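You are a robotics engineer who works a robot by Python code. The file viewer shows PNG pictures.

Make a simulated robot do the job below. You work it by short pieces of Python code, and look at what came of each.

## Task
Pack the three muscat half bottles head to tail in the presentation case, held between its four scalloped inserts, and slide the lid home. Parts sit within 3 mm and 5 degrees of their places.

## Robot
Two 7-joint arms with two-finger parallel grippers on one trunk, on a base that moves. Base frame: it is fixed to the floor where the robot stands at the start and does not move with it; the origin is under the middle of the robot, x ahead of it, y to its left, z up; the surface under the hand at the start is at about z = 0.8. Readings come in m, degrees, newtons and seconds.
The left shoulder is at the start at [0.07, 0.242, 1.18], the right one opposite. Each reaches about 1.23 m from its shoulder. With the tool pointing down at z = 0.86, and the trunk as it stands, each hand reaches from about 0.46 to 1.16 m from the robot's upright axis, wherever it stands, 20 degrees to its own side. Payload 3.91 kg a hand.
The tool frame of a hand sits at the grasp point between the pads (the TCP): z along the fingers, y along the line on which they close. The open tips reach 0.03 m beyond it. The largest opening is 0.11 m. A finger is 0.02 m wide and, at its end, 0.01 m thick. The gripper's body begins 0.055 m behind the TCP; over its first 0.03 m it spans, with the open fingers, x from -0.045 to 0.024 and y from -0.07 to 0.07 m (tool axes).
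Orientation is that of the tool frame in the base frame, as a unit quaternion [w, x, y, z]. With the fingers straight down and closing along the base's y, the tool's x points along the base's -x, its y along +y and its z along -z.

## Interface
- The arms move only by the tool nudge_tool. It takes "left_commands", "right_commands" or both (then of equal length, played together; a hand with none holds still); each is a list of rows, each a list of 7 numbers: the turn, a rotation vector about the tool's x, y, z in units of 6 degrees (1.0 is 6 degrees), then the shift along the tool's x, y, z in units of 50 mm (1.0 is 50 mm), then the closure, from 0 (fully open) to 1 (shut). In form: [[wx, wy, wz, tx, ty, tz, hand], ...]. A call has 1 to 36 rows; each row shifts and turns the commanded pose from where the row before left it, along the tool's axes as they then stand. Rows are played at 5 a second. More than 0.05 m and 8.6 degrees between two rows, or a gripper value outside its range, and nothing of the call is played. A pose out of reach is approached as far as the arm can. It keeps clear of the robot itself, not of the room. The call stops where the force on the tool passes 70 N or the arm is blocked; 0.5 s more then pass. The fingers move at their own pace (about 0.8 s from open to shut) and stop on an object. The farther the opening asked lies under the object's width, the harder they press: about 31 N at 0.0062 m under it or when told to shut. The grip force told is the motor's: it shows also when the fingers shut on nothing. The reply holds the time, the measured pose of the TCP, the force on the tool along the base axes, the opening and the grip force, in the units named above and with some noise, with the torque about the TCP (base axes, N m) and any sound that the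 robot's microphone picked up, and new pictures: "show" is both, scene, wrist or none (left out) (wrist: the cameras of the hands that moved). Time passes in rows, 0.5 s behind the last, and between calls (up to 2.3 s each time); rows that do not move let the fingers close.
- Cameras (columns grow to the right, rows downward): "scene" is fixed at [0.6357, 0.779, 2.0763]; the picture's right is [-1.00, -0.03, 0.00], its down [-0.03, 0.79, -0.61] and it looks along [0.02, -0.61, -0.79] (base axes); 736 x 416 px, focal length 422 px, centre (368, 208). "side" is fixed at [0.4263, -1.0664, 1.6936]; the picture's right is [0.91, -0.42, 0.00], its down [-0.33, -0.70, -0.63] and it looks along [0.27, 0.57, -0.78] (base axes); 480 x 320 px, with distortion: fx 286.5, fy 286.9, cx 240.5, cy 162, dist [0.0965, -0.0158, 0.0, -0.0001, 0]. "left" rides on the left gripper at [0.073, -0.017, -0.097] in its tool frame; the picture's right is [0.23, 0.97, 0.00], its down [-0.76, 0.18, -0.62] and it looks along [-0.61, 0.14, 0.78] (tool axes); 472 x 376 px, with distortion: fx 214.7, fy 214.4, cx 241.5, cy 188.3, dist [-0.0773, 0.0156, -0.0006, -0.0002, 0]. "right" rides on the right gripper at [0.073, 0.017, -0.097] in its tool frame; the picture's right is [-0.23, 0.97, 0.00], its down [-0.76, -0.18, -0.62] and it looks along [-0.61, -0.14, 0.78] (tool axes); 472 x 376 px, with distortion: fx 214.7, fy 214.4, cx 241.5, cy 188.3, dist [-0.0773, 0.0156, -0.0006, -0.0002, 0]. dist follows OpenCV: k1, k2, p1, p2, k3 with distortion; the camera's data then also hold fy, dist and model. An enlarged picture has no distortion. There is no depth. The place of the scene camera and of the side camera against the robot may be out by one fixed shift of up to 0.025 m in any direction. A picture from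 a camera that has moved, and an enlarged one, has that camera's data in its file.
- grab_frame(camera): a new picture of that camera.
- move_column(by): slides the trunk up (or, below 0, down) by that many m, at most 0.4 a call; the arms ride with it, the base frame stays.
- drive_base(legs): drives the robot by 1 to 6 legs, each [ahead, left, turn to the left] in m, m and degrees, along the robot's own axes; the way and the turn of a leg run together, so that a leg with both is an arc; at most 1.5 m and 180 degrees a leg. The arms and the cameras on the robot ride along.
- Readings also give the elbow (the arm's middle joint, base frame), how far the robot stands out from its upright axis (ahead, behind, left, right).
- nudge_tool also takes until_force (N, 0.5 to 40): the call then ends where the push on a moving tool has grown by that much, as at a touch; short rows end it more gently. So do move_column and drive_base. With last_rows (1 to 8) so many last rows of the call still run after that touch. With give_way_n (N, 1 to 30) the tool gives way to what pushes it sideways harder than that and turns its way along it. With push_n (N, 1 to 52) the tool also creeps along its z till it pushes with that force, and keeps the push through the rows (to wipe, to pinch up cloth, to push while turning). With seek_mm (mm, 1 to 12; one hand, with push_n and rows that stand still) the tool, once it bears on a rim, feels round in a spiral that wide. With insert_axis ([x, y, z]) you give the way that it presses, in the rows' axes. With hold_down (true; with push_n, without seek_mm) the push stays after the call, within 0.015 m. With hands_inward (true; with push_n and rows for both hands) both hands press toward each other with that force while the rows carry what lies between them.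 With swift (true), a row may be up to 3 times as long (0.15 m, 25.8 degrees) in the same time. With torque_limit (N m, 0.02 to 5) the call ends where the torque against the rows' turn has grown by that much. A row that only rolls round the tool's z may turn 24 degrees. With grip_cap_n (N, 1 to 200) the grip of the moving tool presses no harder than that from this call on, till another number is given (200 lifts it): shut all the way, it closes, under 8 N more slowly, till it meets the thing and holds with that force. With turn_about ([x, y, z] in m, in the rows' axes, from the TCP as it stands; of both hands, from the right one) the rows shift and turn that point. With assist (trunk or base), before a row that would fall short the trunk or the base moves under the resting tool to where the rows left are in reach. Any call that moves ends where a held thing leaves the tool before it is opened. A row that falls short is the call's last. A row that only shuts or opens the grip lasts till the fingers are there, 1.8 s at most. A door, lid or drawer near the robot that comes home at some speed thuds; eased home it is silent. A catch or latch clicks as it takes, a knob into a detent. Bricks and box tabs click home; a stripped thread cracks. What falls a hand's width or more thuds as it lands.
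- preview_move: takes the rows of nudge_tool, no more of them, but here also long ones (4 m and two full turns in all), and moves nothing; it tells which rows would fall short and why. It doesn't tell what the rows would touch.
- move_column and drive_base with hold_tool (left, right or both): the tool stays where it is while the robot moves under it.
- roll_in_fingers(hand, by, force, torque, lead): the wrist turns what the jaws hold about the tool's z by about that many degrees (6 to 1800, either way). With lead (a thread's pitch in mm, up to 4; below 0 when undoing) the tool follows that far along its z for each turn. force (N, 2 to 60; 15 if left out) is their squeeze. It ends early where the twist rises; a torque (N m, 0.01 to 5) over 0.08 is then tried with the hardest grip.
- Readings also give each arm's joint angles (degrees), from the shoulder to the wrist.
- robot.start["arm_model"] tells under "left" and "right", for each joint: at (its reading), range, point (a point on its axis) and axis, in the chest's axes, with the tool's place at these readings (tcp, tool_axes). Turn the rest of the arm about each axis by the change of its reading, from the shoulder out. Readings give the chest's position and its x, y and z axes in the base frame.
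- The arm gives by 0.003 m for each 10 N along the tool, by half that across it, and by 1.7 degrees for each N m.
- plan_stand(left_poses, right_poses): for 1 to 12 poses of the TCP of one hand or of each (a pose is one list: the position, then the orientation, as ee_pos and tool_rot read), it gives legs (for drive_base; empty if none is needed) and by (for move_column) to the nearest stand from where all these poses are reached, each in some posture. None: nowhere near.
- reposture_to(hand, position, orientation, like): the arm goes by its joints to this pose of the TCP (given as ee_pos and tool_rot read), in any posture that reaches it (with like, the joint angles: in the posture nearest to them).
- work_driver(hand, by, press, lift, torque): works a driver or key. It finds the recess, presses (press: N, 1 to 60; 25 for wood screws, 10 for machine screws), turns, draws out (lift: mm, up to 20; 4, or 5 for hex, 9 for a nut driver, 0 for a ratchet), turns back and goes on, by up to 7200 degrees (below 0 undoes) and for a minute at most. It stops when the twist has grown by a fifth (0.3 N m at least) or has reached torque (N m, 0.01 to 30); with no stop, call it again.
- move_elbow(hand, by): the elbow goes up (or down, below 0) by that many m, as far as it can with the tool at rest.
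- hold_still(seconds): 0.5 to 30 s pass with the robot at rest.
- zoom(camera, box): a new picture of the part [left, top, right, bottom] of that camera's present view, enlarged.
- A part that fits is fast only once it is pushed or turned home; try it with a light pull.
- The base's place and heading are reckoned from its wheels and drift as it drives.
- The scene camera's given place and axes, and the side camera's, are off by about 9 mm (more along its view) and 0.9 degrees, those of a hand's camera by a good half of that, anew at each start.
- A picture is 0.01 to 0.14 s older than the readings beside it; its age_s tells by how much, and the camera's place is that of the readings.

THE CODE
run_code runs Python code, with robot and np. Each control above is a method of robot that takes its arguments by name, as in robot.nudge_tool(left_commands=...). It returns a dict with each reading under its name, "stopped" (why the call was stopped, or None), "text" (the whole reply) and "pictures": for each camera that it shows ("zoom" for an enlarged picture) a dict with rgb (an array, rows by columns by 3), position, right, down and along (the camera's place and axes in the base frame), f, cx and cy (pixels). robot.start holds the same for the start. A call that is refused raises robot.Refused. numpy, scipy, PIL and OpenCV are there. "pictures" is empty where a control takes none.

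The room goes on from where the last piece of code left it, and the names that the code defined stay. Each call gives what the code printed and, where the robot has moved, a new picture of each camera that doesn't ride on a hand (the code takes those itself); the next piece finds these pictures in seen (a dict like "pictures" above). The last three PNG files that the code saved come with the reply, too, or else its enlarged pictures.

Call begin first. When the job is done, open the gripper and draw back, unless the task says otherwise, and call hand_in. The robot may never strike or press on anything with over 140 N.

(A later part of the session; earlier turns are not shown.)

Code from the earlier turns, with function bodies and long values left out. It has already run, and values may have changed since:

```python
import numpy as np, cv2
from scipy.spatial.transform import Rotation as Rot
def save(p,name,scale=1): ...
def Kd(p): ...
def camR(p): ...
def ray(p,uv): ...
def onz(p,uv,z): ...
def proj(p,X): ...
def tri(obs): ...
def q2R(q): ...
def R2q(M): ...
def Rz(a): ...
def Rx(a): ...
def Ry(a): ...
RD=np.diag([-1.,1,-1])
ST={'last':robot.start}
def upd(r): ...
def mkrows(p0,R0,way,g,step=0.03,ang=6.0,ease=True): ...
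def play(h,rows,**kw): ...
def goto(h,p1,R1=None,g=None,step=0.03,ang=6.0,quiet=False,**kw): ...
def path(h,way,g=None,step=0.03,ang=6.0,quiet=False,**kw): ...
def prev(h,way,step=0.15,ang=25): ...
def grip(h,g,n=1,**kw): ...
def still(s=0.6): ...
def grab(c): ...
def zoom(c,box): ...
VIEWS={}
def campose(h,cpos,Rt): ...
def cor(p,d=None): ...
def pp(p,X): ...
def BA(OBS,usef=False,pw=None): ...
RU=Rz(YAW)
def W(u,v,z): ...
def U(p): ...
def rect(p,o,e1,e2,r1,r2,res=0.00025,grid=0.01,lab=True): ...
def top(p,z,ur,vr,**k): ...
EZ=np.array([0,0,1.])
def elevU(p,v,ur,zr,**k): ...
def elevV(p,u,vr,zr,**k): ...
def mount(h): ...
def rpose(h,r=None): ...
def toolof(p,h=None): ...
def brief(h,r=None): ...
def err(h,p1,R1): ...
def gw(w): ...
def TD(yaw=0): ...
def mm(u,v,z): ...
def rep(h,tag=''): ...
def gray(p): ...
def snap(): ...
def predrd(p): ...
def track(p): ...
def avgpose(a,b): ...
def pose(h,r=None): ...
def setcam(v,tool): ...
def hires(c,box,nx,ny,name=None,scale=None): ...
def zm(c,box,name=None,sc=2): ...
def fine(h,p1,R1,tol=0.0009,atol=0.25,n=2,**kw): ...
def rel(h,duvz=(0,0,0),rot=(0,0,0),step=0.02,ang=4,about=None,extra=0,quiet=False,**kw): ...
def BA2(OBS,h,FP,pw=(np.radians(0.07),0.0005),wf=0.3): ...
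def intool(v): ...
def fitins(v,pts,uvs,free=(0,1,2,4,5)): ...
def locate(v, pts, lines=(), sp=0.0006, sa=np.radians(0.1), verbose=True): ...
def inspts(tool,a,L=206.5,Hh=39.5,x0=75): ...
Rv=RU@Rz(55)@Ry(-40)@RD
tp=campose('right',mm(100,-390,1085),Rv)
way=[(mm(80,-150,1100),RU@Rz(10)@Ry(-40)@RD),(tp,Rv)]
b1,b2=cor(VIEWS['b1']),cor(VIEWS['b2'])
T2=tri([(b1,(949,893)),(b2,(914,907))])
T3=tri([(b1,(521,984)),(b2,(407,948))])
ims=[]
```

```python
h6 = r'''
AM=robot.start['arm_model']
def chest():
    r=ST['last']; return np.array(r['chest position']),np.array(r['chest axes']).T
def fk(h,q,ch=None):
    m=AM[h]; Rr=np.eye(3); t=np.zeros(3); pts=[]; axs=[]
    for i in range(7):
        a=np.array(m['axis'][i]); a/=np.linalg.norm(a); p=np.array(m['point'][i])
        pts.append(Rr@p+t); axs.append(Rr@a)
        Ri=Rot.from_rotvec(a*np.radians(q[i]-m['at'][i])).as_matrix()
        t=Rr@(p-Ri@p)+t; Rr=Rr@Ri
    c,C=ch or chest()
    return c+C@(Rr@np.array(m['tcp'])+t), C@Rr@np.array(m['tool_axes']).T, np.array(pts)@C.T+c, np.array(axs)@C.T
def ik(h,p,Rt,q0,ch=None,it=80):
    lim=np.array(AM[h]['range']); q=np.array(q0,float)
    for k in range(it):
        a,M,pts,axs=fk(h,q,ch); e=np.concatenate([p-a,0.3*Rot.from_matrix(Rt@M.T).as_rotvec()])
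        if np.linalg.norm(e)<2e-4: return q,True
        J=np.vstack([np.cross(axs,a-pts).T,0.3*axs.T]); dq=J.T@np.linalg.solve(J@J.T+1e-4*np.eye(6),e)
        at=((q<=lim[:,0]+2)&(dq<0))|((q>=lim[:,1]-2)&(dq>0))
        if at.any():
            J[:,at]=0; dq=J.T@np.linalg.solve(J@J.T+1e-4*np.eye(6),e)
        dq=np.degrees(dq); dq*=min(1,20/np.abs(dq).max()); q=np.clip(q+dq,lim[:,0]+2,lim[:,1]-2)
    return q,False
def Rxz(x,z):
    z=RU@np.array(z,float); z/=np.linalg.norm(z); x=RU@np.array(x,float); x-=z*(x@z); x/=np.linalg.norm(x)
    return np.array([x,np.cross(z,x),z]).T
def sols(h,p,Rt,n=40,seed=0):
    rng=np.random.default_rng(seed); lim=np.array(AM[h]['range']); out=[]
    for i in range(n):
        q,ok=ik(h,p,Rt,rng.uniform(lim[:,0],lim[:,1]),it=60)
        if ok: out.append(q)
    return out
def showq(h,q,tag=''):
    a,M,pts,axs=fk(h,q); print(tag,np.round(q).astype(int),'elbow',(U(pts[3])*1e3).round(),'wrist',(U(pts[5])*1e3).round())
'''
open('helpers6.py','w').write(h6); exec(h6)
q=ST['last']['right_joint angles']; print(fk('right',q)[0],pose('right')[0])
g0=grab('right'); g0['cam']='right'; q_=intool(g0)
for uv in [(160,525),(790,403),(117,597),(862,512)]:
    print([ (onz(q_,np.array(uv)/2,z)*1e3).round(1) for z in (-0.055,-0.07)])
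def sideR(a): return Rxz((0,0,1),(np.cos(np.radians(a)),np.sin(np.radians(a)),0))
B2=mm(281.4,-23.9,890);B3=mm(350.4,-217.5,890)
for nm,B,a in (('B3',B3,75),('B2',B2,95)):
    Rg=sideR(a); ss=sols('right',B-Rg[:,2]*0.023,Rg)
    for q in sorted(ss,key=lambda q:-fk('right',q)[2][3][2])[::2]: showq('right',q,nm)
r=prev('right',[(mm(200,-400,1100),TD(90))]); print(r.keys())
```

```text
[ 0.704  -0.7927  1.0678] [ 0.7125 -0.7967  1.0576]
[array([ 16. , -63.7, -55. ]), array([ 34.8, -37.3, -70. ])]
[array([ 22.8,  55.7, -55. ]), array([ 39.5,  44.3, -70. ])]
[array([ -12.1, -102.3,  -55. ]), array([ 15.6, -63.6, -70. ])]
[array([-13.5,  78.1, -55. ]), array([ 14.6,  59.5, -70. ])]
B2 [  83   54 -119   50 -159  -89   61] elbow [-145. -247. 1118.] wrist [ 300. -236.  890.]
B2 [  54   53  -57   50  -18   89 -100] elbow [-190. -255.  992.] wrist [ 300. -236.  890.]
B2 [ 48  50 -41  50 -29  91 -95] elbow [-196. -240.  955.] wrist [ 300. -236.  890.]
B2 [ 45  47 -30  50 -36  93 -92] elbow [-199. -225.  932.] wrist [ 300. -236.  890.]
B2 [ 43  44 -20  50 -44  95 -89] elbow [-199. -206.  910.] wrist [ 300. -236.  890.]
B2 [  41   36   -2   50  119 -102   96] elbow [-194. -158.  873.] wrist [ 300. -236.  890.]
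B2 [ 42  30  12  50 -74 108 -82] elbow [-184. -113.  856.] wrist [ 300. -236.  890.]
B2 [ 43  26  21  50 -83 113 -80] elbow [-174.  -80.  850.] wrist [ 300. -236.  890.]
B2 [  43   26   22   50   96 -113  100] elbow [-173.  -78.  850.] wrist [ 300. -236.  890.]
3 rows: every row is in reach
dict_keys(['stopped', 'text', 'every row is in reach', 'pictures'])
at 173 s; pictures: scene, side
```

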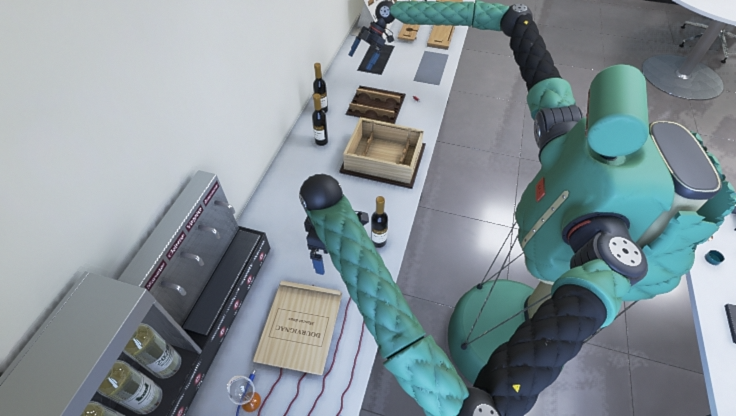

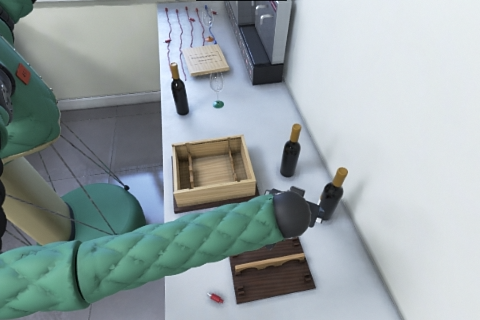

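```python
def sideR(a,pitch=0):
    a=np.radians(a);p=np.radians(pitch)
    return Rxz((0,0,1),(np.cos(a)*np.cos(p),np.sin(a)*np.cos(p),-np.sin(p)))
def layR(phi,pitch=0,neck=1):
    # phi>0: fingers point toward +v; neck: +1 neck toward +u
    f=np.radians(phi);p=np.radians(pitch); z0=np.array([0,np.sin(f),-np.cos(f)]); n=np.array([neck,0,0.])
    return Rxz(n,z0*np.cos(p)-n*np.sin(p))
def track_ik(h,q,p0,R0,way,n=8,show=True):
    for p1,R1 in way:
        rv=Rot.from_matrix(R0.T@R1).as_rotvec(); allok=True
        for t in np.linspace(0,1,n+1)[1:]:
            q,ok=ik(h,p0+(p1-p0)*t,R0@Rot.from_rotvec(rv*t).as_matrix(),q); allok&=ok
        if show: showq(h,q,'   ok' if allok else '   FAIL')
        p0,R0=p1,R1
    return q
B3=mm(350.4,-217.5,894)
for a in (45,55):
    Rg=sideR(a,5); pg=B3-Rg[:,2]*0.023; ss=sols('right',pg,Rg,n=60)
    ss=sorted(ss,key=lambda q:-fk('right',q)[2][3][2])
    for q in ss[:8]: showq('right',q,'a%d'%a)
Rg=sideR(50,5); pg=B3-Rg[:,2]*0.023
ss=sorted(sols('right',pg,Rg,n=60),key=lambda q:-fk('right',q)[2][3][2])
for q in ss[:6]:
    showq('right',q,'start')
    track_ik('right',q,pg,Rg,[(pg+[0,0,0.12],Rg),(mm(100,-230,1030),Rg),(mm(-30,-100,1000),layR(45,5)),(mm(-30,50,865),layR(45,5))])
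```

```text
a45 [ 98  26 140  61 -49 -94  50] elbow [ -54.  -57. 1212.] wrist [ 200. -368.  913.]
a45 [ 100   64 -145   61   56   53 -133] elbow [-213. -326. 1192.] wrist [ 200. -368.  913.]
a45 [ 100   65 -144   61 -125  -52   48] elbow [-214. -327. 1190.] wrist [ 200. -368.  913.]
a45 [  94   67 -132   61   47   49 -129] elbow [-230. -341. 1167.] wrist [ 200. -368.  913.]
a45 [  89   19  124   61  151  102 -121] elbow [ -42.    2. 1147.] wrist [ 200. -368.  913.]
a45 [  86   69 -119   61 -142  -47   54] elbow [-243. -350. 1145.] wrist [ 200. -368.  913.]
a45 [  85   70 -117   61 -143  -47   55] elbow [-245. -351. 1141.] wrist [ 200. -368.  913.]
a45 [  87   18  121   61  155  103 -119] elbow [ -42.   11. 1133.] wrist [ 200. -368.  913.]
a55 [ 96  31 145  52 -60 -97  51] elbow [ -65.  -99. 1193.] wrist [ 229. -391.  913.]
a55 [  96   61 -145   52   50   65 -126] elbow [-187. -301. 1176.] wrist [ 229. -391.  913.]
a55 [  94   62 -141   52   47   64 -125] elbow [-192. -306. 1170.] wrist [ 229. -391.  913.]
a55 [  94   62 -140   52 -134  -64   55] elbow [-193. -307. 1169.] wrist [ 229. -391.  913.]
a55 [  92   63 -135   52   43   63 -123] elbow [-199. -313. 1160.] wrist [ 229. -391.  913.]
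a55 [  81   66 -114   52 -152  -60   62] elbow [-220. -329. 1125.] wrist [ 229. -391.  913.]
a55 [  81   66 -112   52 -152  -59   62] elbow [-221. -330. 1123.] wrist [ 229. -391.  913.]
a55 [  86   22  122   52  148  107 -119] elbow [ -50.  -32. 1122.] wrist [ 229. -391.  913.]
start [ 97  28 142  57 -55 -96  50] elbow [ -59.  -79. 1205.] wrist [ 214. -380.  913.]
   ok [108  26 137  63 -58 -97  54] elbow [ -68.  -62. 1297.] wrist [ 214. -380. 1033.]
   ok [ 120   21  128  100  -68 -113   32] elbow [ -98.  -32. 1403.] wrist [ -22. -375. 1047.]
   ok [ 113   -3  116  112 -106 -106   93] elbow [ -89.  200. 1372.] wrist [ -13. -234. 1134.]
   ok [106 -14 129 116 -90 -97  96] elbow [-104.  302. 1304.] wrist [-13. -84. 999.]
start [  98   63 -145   57   52   59 -129] elbow [-201. -314. 1185.] wrist [ 214. -380.  913.]
   ok [ 112   68 -145   63   40   52 -119] elbow [-243. -348. 1234.] wrist [ 214. -380. 1032.]
   ok [ 128  104 -133  100  -12   36  -91] elbow [-513. -457. 1091.] wrist [ -22. -375. 1047.]
   ok [ 91  96 -96 112 -48  70  19] elbow [-461. -455. 1173.] wrist [ -13. -234. 1134.]
   ok [  84   83 -104  116  -55   48   23] elbow [-351. -417. 1158.] wrist [-13. -84. 999.]
start [  97   63 -143   57 -129  -58   52] elbow [-204. -318. 1181.] wrist [ 214. -380.  913.]
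   ok [ 112   68 -145   63 -140  -52   61] elbow [-243. -348. 1234.] wrist [ 214. -380. 1033.]
   FAIL [  41  101  -64  100 -153  -39   58] elbow [-476. -454. 1241.] wrist [ -22. -375. 1047.]
   ok [ -22  139  -28  112 -160  -55  137] elbow [-312. -233. 1535.] wrist [ -13. -234. 1134.]
   ok [ -42  136   -8  116 -154  -35  135] elbow [-209. -224. 1438.] wrist [-13. -84. 999.]
start [  93   65 -134   57   44   56 -126] elbow [-215. -328. 1165.] wrist [ 214. -380.  913.]
   ok [ 108   70 -137   63   34   50 -116] elbow [-250. -355. 1218.] wrist [ 214. -380. 1032.]
   ok [ 125  104 -131  100  -10   36  -92] elbow [-512. -458. 1100.] wrist [ -22. -375. 1047.]
   ok [ 89  96 -94 112 -48  70  19] elbow [-461. -455. 1175.] wrist [ -13. -234. 1134.]
   ok [  82   83 -102  116  -55   48   23] elbow [-352. -418. 1156.] wrist [-13. -84. 999.]
start [  83   68 -116   57 -147  -53   59] elbow [-233. -341. 1135.] wrist [ 214. -380.  913.]
   ok [  97   72 -118   63 -158  -48   70] elbow [-264. -367. 1183.] wrist [ 214. -380. 1033.]
   FAIL [  41  101  -64  100 -153  -39   58] elbow [-476. -454. 1241.] wrist [ -22. -375. 1047.]
   ok [ -22  139  -28  112 -160  -55  137] elbow [-312. -233. 1535.] wrist [ -13. -234. 1134.]
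   ok [ -42  136   -8  116 -154  -35  135] elbow [-209. -224. 1438.] wrist [-13. -84. 999.]
start [  82   68 -113   57 -149  -53   59] elbow [-235. -343. 1131.] wrist [ 214. -380.  913.]
   ok [  95   73 -116   63 -159  -48   70] elbow [-265. -368. 1178.] wrist [ 214. -380. 1033.]
   FAIL [  41  101  -64  100 -153  -39   58] elbow [-476. -454. 1241.] wrist [ -22. -375. 1047.]
   ok [ -22  139  -28  112 -160  -55  137] elbow [-312. -233. 1535.] wrist [ -13. -234. 1134.]
   ok [ -42  136   -8  116 -154  -35  135] elbow [-209. -224. 1438.] wrist [-13. -84. 999.]
at 173 s; pictures: none, as the robot has not moved
```

```python
Rg=sideR(50,5)
p0,R0=pose('right')
goto('right',mm(20,-380,1220),R0)
pt=mm(40,-360,1200)
q,ok=ik('right',pt,Rg,[100,90,-110,95,-10,40,-90]); print(ok); showq('right',q)
for qq in sorted(sols('right',pt,Rg,n=30),key=lambda q:q[0]): showq('right',qq)
```

```text
r t175.6 uvz [  17.8 -381.1 1220.3] rd [ 0.3 -0.8 -0.2] x [-0.4412 -0.6288 -0.6403] z [ 0.3677  0.5242 -0.7682] F [ 0.7  0.2 -0.3] T [ 0.02 -0.01  0.01] w 0.1098 gf 0.0 q [  -5   73   50   91  101 -105  -40] stop None
True
 [109 109 -98  94 -20  52 -73] elbow [-573. -466. 1131.] wrist [ -82. -505. 1217.]
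 [-64  71  78  94 156 -53 110] elbow [-569. -464. 1110.] wrist [ -82. -505. 1217.]
 [-37  67  63  94 -39  59 -59] elbow [-541. -445. 1028.] wrist [ -82. -505. 1217.]
 [-17  62  54  94 -53  67 -50] elbow [-499. -414.  956.] wrist [ -82. -505. 1217.]
 [-12  61  53  94 -56  69 -48] elbow [-486. -404.  940.] wrist [ -82. -505. 1217.]
 [-10  60  53  94 -58  70 -48] elbow [-479. -398.  932.] wrist [ -82. -505. 1217.]
 [ -9  59  52  94 -58  71 -47] elbow [-476. -396.  928.] wrist [ -82. -505. 1216.]
 [ 17  47  52  94 -78  91 -39] elbow [-354. -296.  853.] wrist [ -82. -505. 1217.]
 [ 35  37  56  94 -94 109 -38] elbow [-246. -202.  853.] wrist [ -82. -505. 1217.]
 [ 38  36  57  94 -96 111 -38] elbow [-230. -188.  858.] wrist [ -82. -505. 1217.]
 [ 38  36  57  94 -96 111 -38] elbow [-229. -188.  859.] wrist [ -82. -505. 1217.]
 [  38  115  -58   94 -155  -54   73] elbow [-560. -440. 1349.] wrist [ -82. -505. 1217.]
 [  39   35   58   94   83 -113  142] elbow [-221. -181.  862.] wrist [ -82. -505. 1217.]
 [ 133  111 -112   94  -33   56  -63] elbow [-554. -455. 1060.] wrist [ -82. -505. 1217.]
 [ 141   29  117   94   95  110 -138] elbow [-219. -135. 1524.] wrist [ -82. -505. 1217.]
 [ 147  113 -120   94  -42   60  -57] elbow [-534. -440. 1013.] wrist [ -82. -505. 1217.]
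 [ 168  120 -127   94  -56   69  -48] elbow [-486. -403.  939.] wrist [ -82. -505. 1217.]
at 176 s; pictures: scene, side
```

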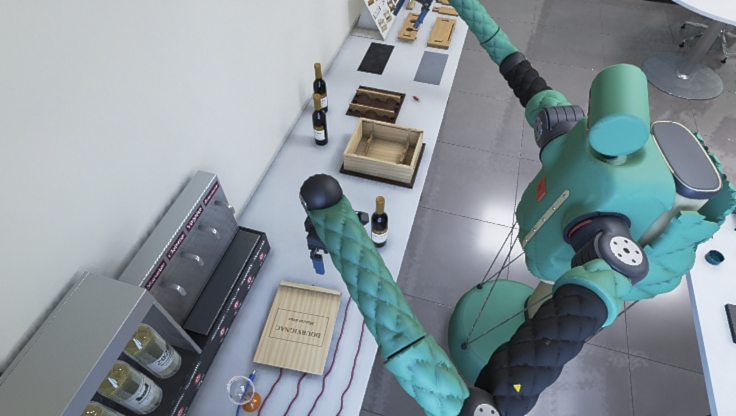

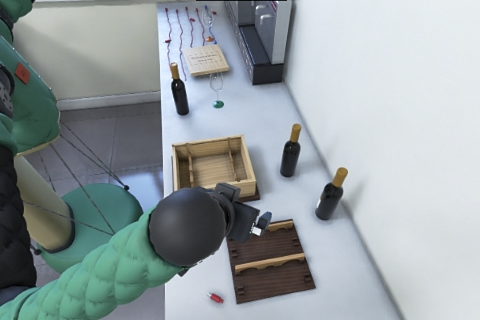

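```python
try:
    r=upd(robot.reposture_to(hand='right',position=[float(x) for x in pt],orientation=R2q(Rg),like=[95,109,-90,94,-5,50,-85]))
    brief('right'); print(r['text'][-400:])
except robot.Refused as e: print('refused',e)
```

```text
r t182.5 uvz [  39.9 -360.  1200.7] rd [-0.4 -0.1 -0.2] x [0.0591 0.0658 0.9961] z [ 0.6432  0.7606 -0.0884] F [-0.   0.2 -0.1] T [-0.01 -0.03  0.01] w 0.1098 gf 0.0 q [ 88 110 -83  95  -9  50 -80] stop None
ipper_width: 0.1098
right_gripper_force: 0.0
right_joint angles: [87.6, 109.5, -83.2, 95.3, -8.7, 50.2, -80.5]
right_elbow: [-0.0745, -0.7656, 1.1832]
trunk travel left (down, up): [-0.623, 0.317]
robot x, y, heading: [-0.0022, -0.0015, -0.1]
stands out: [0.811, 0.27, 0.698, 0.986]
chest position: [0.0075, -0.0034, 1.1728]
chest axes: [[1.0, 0.0, -0.0061], [0.0, 1.0, 0.003], [0.0061, -0.003, 1.0]]
at 183 s; pictures: scene, side
```

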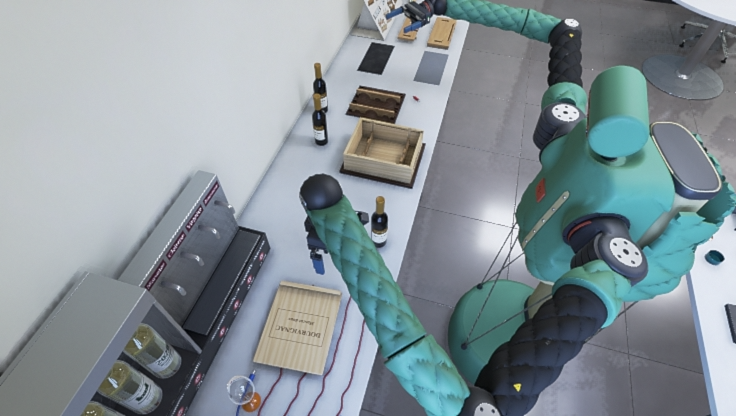

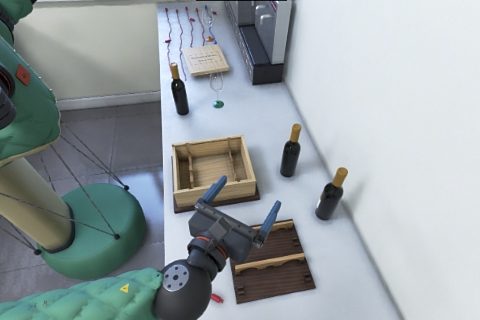

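```python
pg=B3-Rg[:,2]*0.023
pre=B3-Rg[:,2]*0.10+[0,0,0.07]
prev('right',[(pre,Rg),(pg,Rg),(pg+[0,0,0.12],Rg),(mm(100,-230,1030),Rg),(mm(-30,-100,1000),layR(45,5)),(mm(-30,50,865),layR(45,5))])
goto('right',pre+[0,0,0.04],Rg)
goto('right',pre,Rg,step=0.015)
print(ST['last']['right_elbow'],U(ST['last']['right_elbow']))
save(grab('right'),'a.png',2)
```

```text
13 rows: every row is in reach
r t185.4 uvz [ 286.  -292.6 1012.1] rd [ 0.5 -1.5  0.1] x [0.0546 0.0708 0.996 ] z [ 0.6396  0.7635 -0.0893] F [-0.1 -0.   0.4] T [-0.    0.01  0.  ] w 0.1098 gf 0.0 q [  80   81  -94   68   10   49 -105] stop None
r t186.6 uvz [ 286.2 -295.   973.5] rd [ 0.1 -0.7 -0.3] x [0.0588 0.0609 0.9964] z [ 0.6387  0.7648 -0.0844] F [-0.7 -0.1 -0.5] T [ 0.02 -0.    0.03] w 0.1098 gf 0.1 q [  78   80  -96   66   15   51 -110] stop None
[0.1992, -0.7655, 1.1484] [-0.3223 -0.4015  1.1484]
at 187 s; pictures: scene, side, a.png
```

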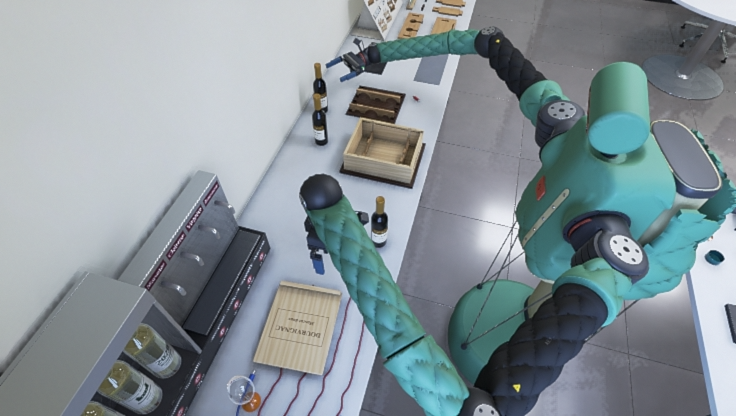

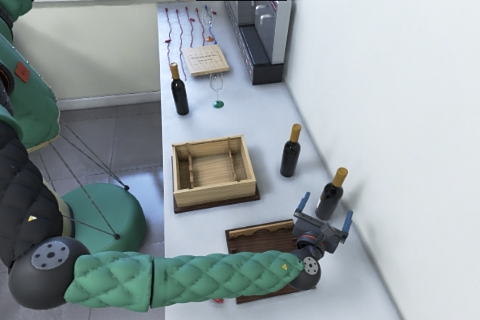

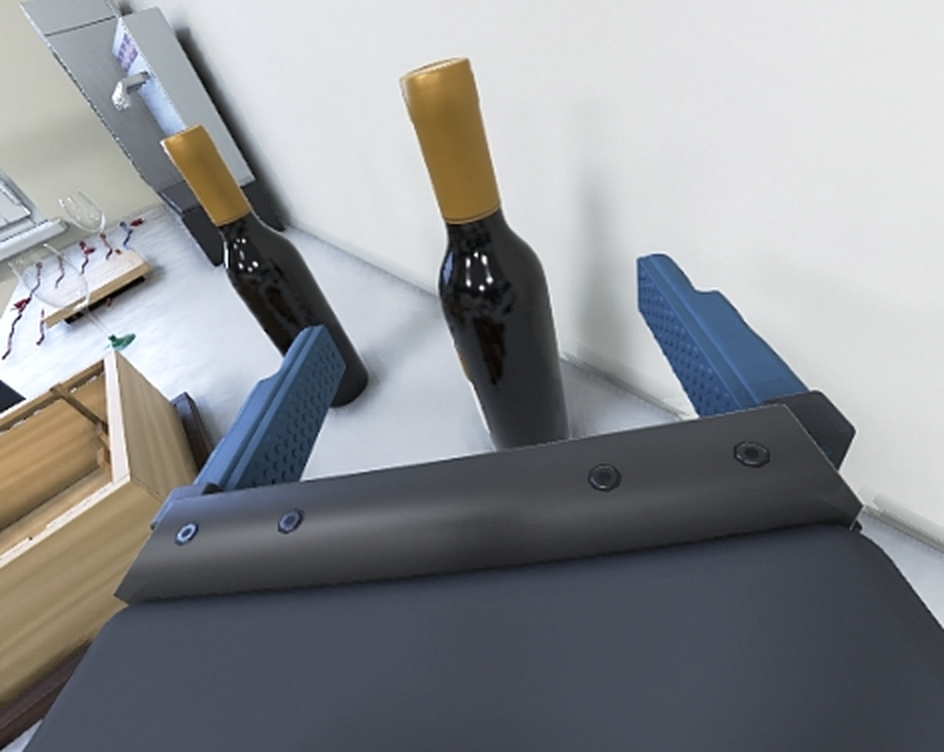

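```python
goto('right',pg-Rg[:,2]*0.01+[0,0,0.02],Rg,step=0.01,until_force=6)
goto('right',pg,Rg,step=0.005,until_force=5)
fine('right',pg,Rg,until_force=5)
print(U(ST['last']['right_elbow']))
v=hires('right',(150,0,345,225),2,3,'h1')
def circle(c,ax,r,n=60):
    ax=np.array(ax,float); e1=np.cross(ax,[0.3,0.5,0.81]); e1/=np.linalg.norm(e1); e2=np.cross(ax,e1); t=np.linspace(0,2*np.pi,n)
    return np.array(c)+r*(np.cos(t)[:,None]*e1+np.sin(t)[:,None]*e2)
PROF=[(2,29),(40,29),(80,29),(110,29),(135,29),(145,27.3),(153,24),(160,20),(168,15.3),(180,14),(210,14),(239,14)]
def drawb(v,base,ax,name,q=None):
    im=np.asarray(v['rgb']).copy(); q=q or cor(v)
    for s_,r_ in PROF:
        X=circle(np.array(base)+np.array(ax)*s_/1e3,ax,r_/1e3)
        if ((X-q['position'])@np.array(q['along'])).min()<0.02: continue
        cv2.polylines(im,[np.round(pp(q,X)*16).astype(np.int32)],False,(255,0,0),1,cv2.LINE_AA,4)
    save(im,name)
drawb(v,mm(350.4,-217.5,799.5),EZ,'h1.png')
p=zoom('side',(270,160,370,260)); save(p,'a.png',2)
```

```text
r t190.7 uvz [ 330.5 -241.6  916.7] rd [ 0.5 -0.6 -0.6] x [0.0482 0.0677 0.9965] z [ 0.6406  0.7634 -0.0828] F [-0.4  0.2  0.2] T [-0.07 -0.01  0.05] w 0.1098 gf 0.1 q [  74   72  -97   61   20   50 -116] stop None
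r t192.2 uvz [ 334.6 -236.2  896.9] rd [ 0.7 -1.4 -0.5] x [0.0592 0.0693 0.9958] z [ 0.6384  0.7643 -0.0911] F [ 0.3 -0.3  0. ] T [ 0.02 -0.01  0.  ] w 0.1098 gf 0.0 q [  73   71  -97   59   21   50 -116] stop None
  fine: err 0.44 mm 0.24 deg
r t193.7 uvz [ 336.  -234.7  896.1] rd [ 0.7 -0.6 -0.2] x [0.0596 0.0685 0.9959] z [ 0.6392  0.7637 -0.0908] F [-1.  -1.1 -0.4] T [ 0.03  0.01 -0.01] w 0.1098 gf 0.0 q [  73   70  -97   59   21   50 -116] stop None
[-0.2586 -0.3589  1.115 ]
at 194 s; pictures: scene, side, h1.png, a.png
```

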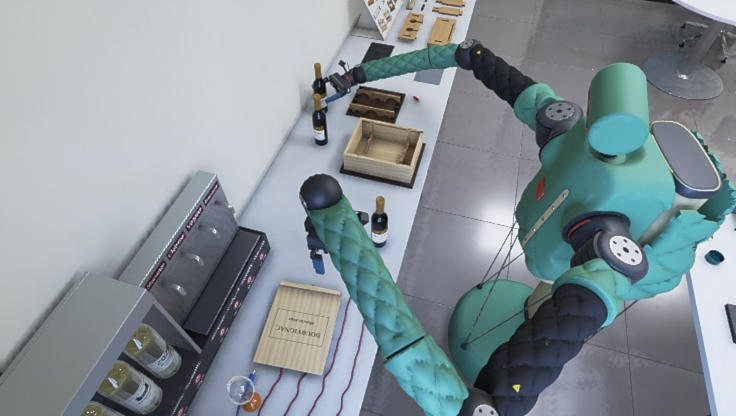

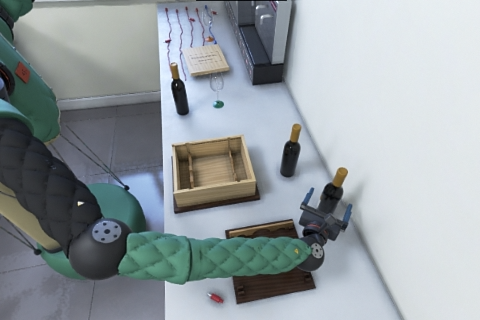

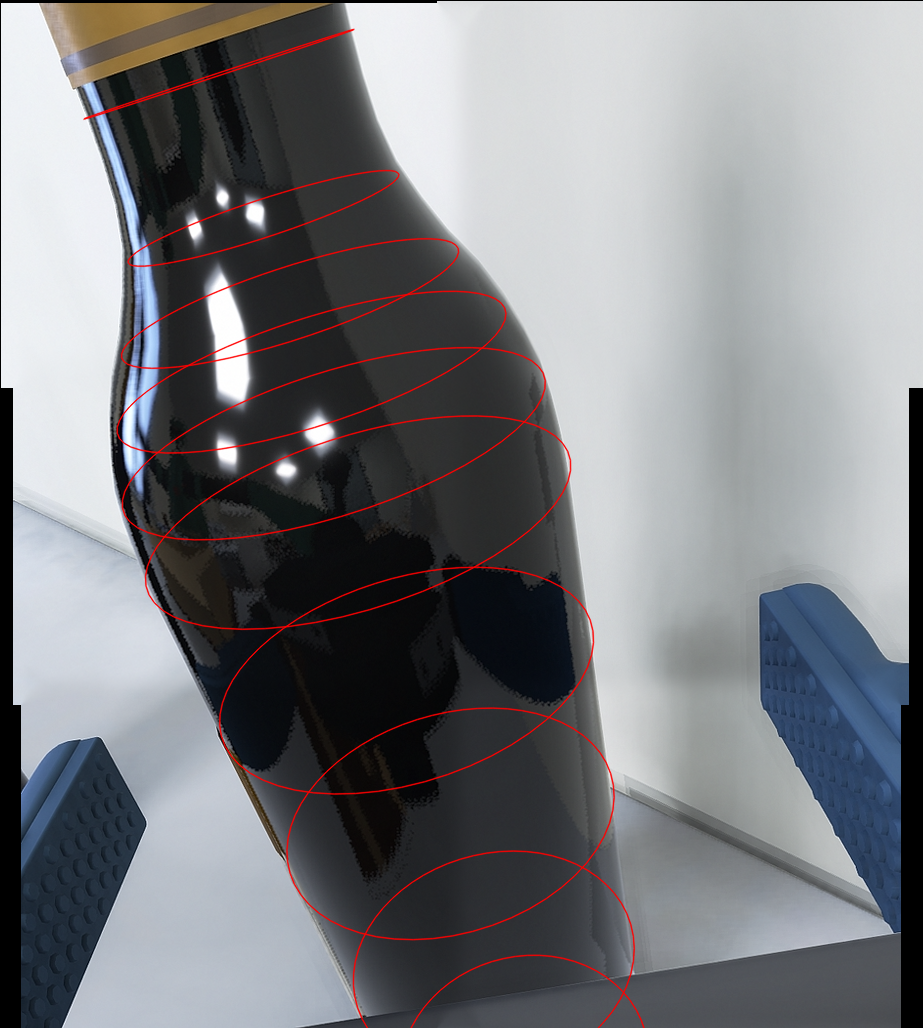

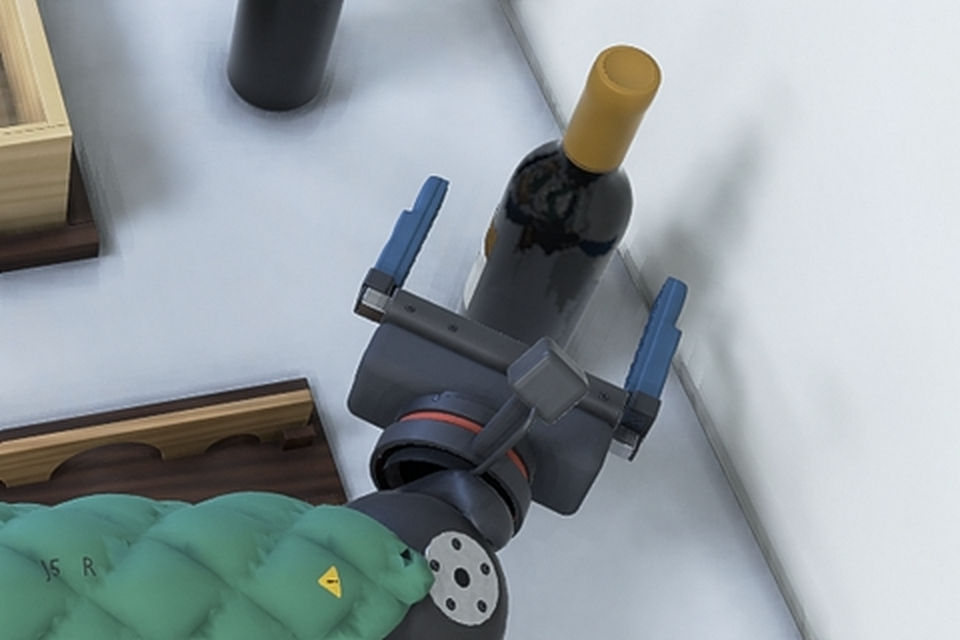

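```python
still(1); F0=np.array(ST['last']['right_wrist_force']); brief('right')
play('right',[[0,0,0,0,0,0,gw(0.066)]]); grip('right',1.0,n=4)
GP=pose('right'); base_t=GP[1].T@(mm(350.4,-217.5,799.5)-GP[0]); ax_t=GP[1].T@EZ; print(base_t,ax_t)
a=zm('right',(150,0,345,225))
rel('right',(0,0,6),step=0.002,extra=2)
rel('right',(0,0,12),step=0.003,extra=2); still(2); brief('right')
b=zm('right',(150,0,345,225))
save(np.hstack([a['rgb'],b['rgb']]),'a.png',1.5)
v=hires('right',(150,0,345,225),2,3,'h2'); drawb(v,base_t,ax_t,'h2.png',intool(v))
```

```text
r t194.7 uvz [ 336.  -234.7  896. ] rd [ 0.7 -0.6 -0.1] x [0.0596 0.0684 0.9959] z [ 0.6392  0.7636 -0.0908] F [-0.1 -0.5  0.8] T [ 0.01  0.01 -0.02] w 0.1098 gf 0.0 q [  73   70  -97   59   21   50 -116] stop None
r t196.7 uvz [ 336.7 -235.   896.3] rd [ 0.1 -0.3 -0.4] x [0.0508 0.0664 0.9965] z [ 0.6387  0.7649 -0.0835] F [0.  0.7 1.2] T [-0.07 -0.11 -0.01] w 0.0575 gf 31.1 q [  72   70  -96   59   21   50 -117] stop None
[-0.0946 -0.0011  0.0302] [ 0.9965  0.0036 -0.0835]
r t198.2 uvz [ 336.1 -235.7  900. ] rd [ 0.5 -0.2 -0.2] x [0.0563 0.0705 0.9959] z [ 0.6378  0.7649 -0.0902] F [ 0.8  0.6 -7.2] T [-0.11  0.1   0.04] w 0.0575 gf 30.8 q [  73   71  -96   60   20   50 -116] stop None
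r t199.7 uvz [ 337.4 -235.   914.2] rd [-0.2 -0.6 -0.7] x [0.0556 0.0693 0.996 ] z [ 0.6387  0.7643 -0.0888] F [ 0.8 -0.6 -7.5] T [-0.09  0.08 -0.02] w 0.0575 gf 31.3 q [  74   71  -96   60   19   49 -115] stop None
r t201.7 uvz [ 337.4 -235.2  914. ] rd [-0.2 -0.5 -0.7] x [0.0556 0.0694 0.996 ] z [ 0.6387  0.7643 -0.0889] F [ 0.3  1.1 -7.6] T [-0.12  0.08  0.  ] w 0.0575 gf 30.9 q [  74   71  -96   60   19   49 -115] stop None
at 202 s; pictures: scene, side, a.png, h2.png
```

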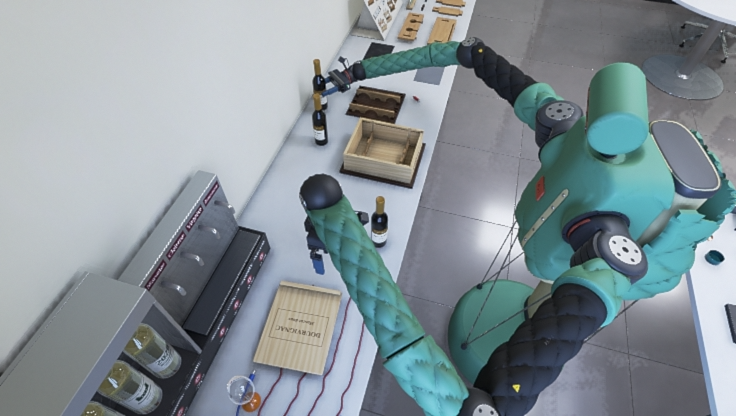

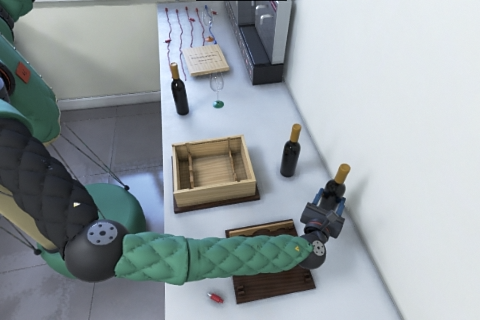

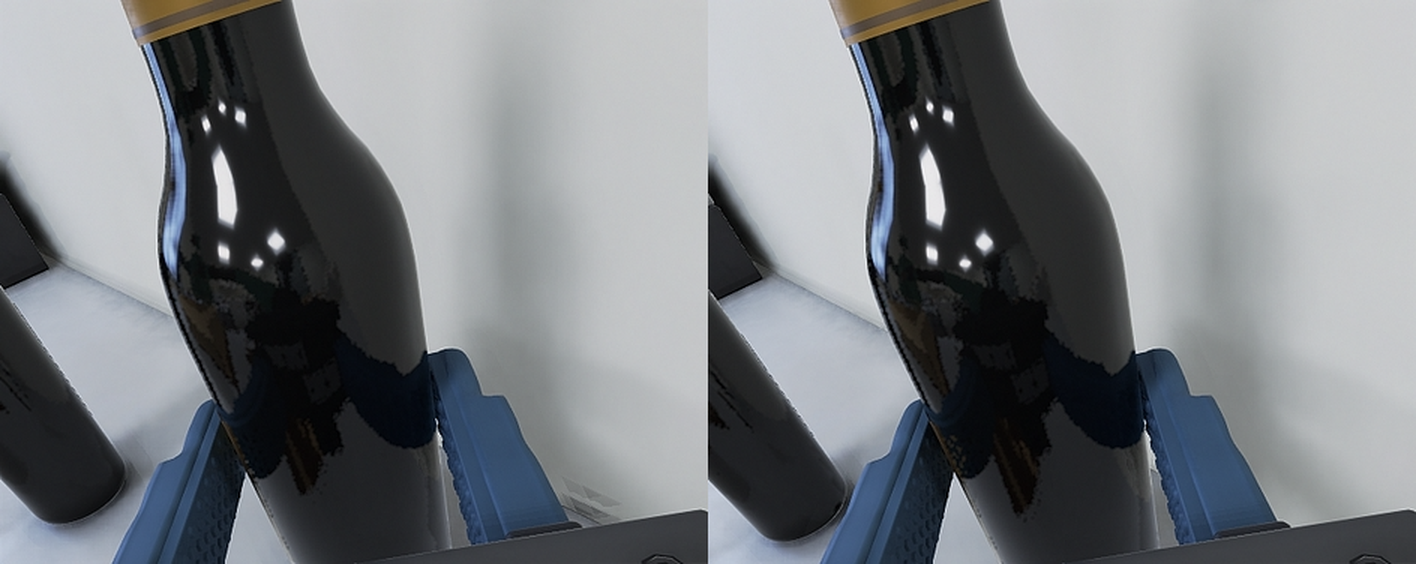

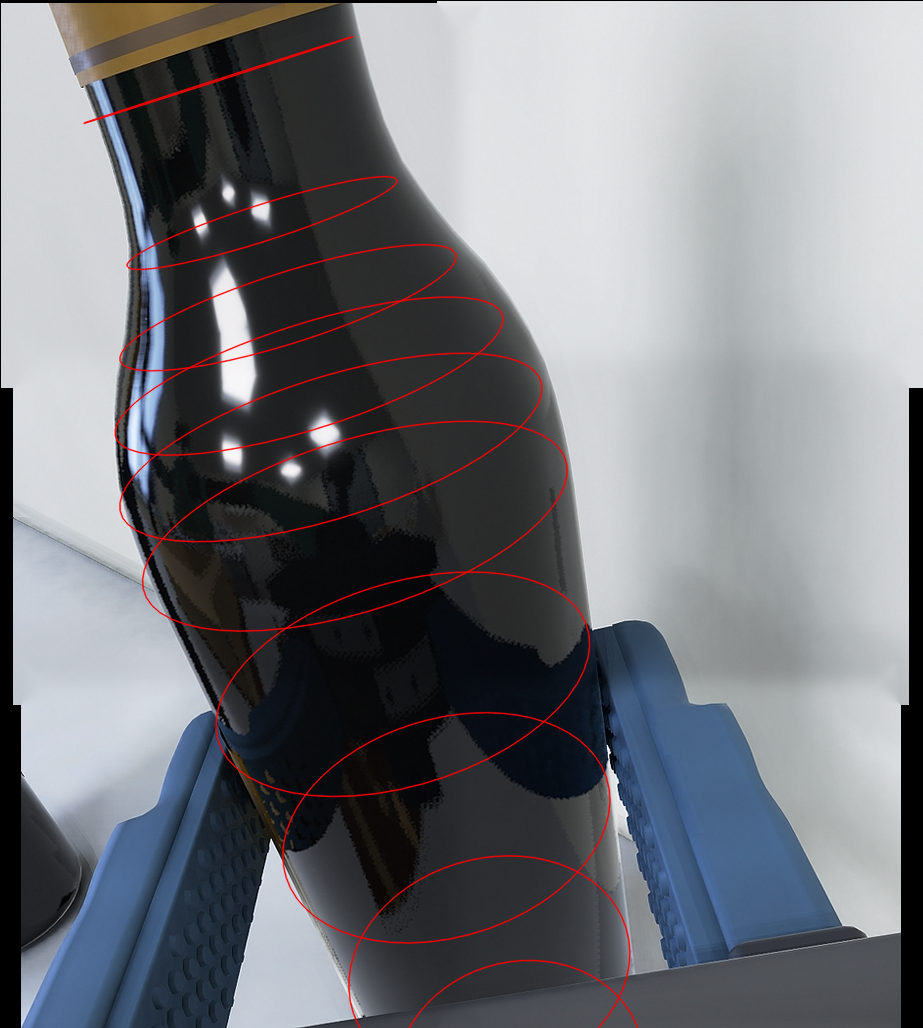

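```python
ct=np.array([0,0,0.0224])
def tcp_for(c,Rt): return np.array(c)-Rt@ct
ref=zm('right',(150,0,345,225))
Rl=layR(45,5)
way=[(tcp_for(mm(345,-222,1025),Rg),Rg),(tcp_for(mm(110,-200,1030),Rg),Rg)]
path('right',way,step=0.02,ang=4)
way=[(tcp_for(mm(-25,20,1005),Rl),Rl)]
prev('right',way+[(tcp_for(mm(-25,66,846),Rl),Rl)])
path('right',way,step=0.015,ang=3.5); still(2); brief('right')
b=zm('right',(150,0,345,225))
save(np.hstack([ref['rgb'],b['rgb']]),'a.png',1.5)
```

```text
r t206.2 uvz [  94.3 -218.2 1031.4] rd [ 0.6 -1.4 -0.6] x [0.0545 0.0614 0.9966] z [ 0.6395  0.7644 -0.0821] F [-0.2  0.  -7.8] T [-0.11  0.12  0.  ] w 0.0575 gf 31.4 q [  81  101  -96  103   12   34 -110] stop None
6 rows: every row is in reach
r t212.0 uvz [ -22.7    6.9 1019.4] rd [ 0.3 -0.8 -1. ] x [ 0.9964  0.0615 -0.0586] z [-0.0849  0.7024 -0.7067] F [-0.2 -1.1 -7.6] T [-0.11 -0.02  0.  ] w 0.0575 gf 30.8 q [ 51  90 -54 118 -52  63  31] stop None
r t214.0 uvz [ -22.6    6.9 1019.5] rd [ 0.2 -0.8 -0.9] x [ 0.9964  0.0609 -0.0595] z [-0.0852  0.7005 -0.7086] F [-0.  -0.6 -7.5] T [-0.15 -0.04  0.  ] w 0.0575 gf 31.0 q [ 51  90 -54 118 -52  64  31] stop None
at 214 s; pictures: scene, side, a.png
```

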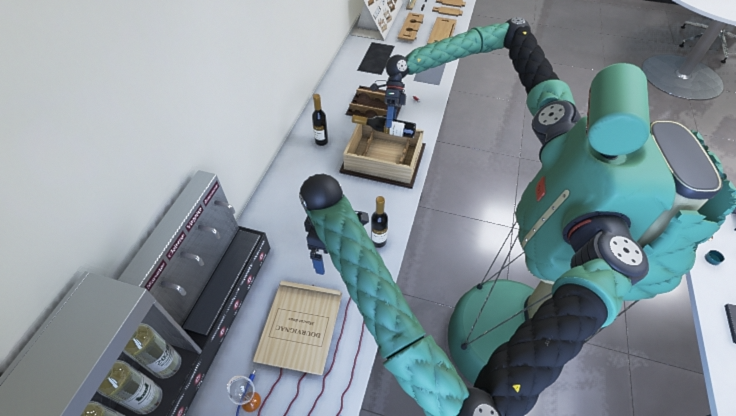

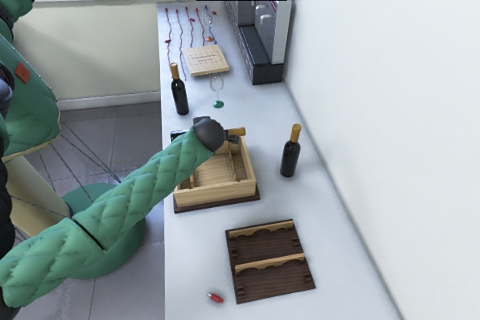

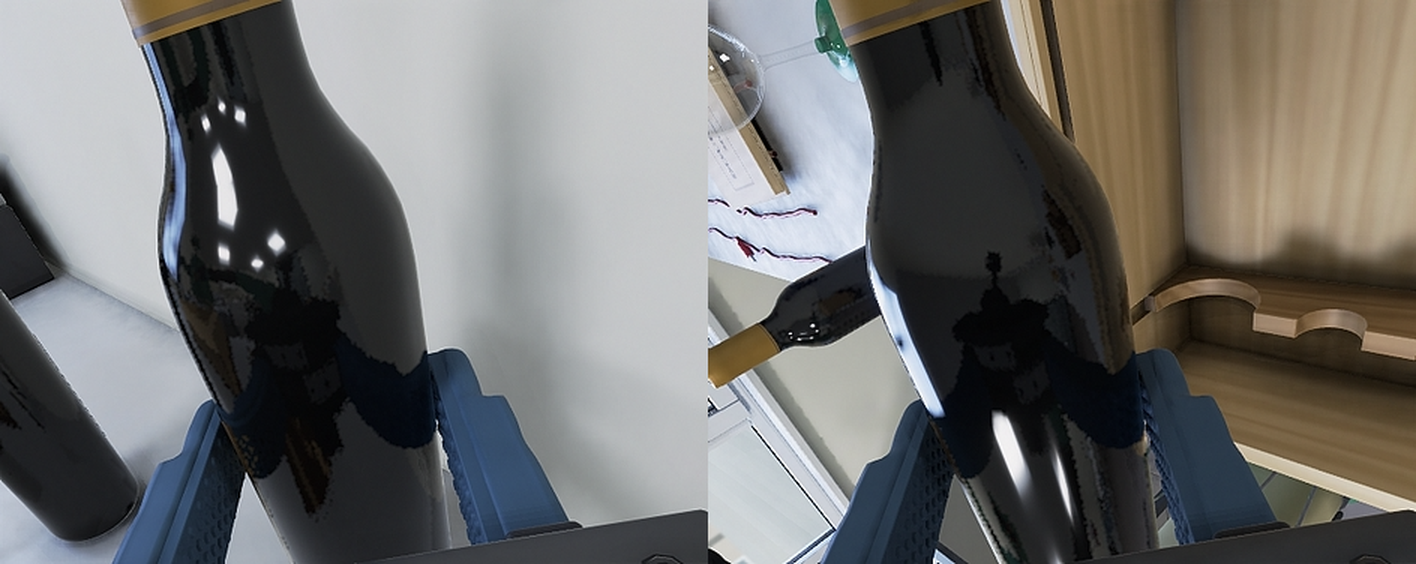

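```python
def bot(h='right',tool=None):
    p,M=tool or pose(h); b=p+M@base_t; a=M@ax_t
    print('   base',(U(b)*1e3).round(1),'mid',(U(b+a*0.095)*1e3).round(1),'top',(U(b+a*0.24)*1e3).round(1))
base_t=np.array([-0.0950,0,0.0307]); ax_t=np.array([0.9962,0,-0.087])
goto('right',tcp_for(mm(-24.6,59,935),Rl),Rl,step=0.012)
fine('right',tcp_for(mm(-24.6,59,935),Rl),Rl); bot()
v=hires('right',(150,0,420,225),3,3,'h3'); drawb(v,base_t,ax_t,'h3.png',intool(v))
p=zoom('scene',(335,110,430,190)); save(p,'b.png',1.6)
p=zoom('side',(160,115,270,210)); save(p,'a.png',2)
```

```text
r t215.9 uvz [-22.2  42.  951.3] rd [-0.9 -1.1 -0.6] x [ 0.9962  0.0615 -0.0616] z [-0.0871  0.7062 -0.7027] F [ 0.1  0.9 -7.3] T [-0.1  -0.02  0.  ] w 0.0575 gf 31.1 q [ 48  86 -56 119 -57  58  31] stop None
  fine: err 0.59 mm 0.14 deg
r t216.6 uvz [-23.1  43.5 950.8] rd [-0.6  0.  -1. ] x [ 0.9962  0.0615 -0.062 ] z [-0.0873  0.7061 -0.7027] F [-0.6  1.2 -7.6] T [-0.1  0.   0. ] w 0.0575 gf 31.1 q [ 48  86 -56 119 -57  58  31] stop None
   base [-120.5   59.4  935.1] mid [-25.5  59.3 935.1] top [119.5  59.3 935. ]
at 217 s; pictures: scene, side, h3.png, b.png, a.png
```

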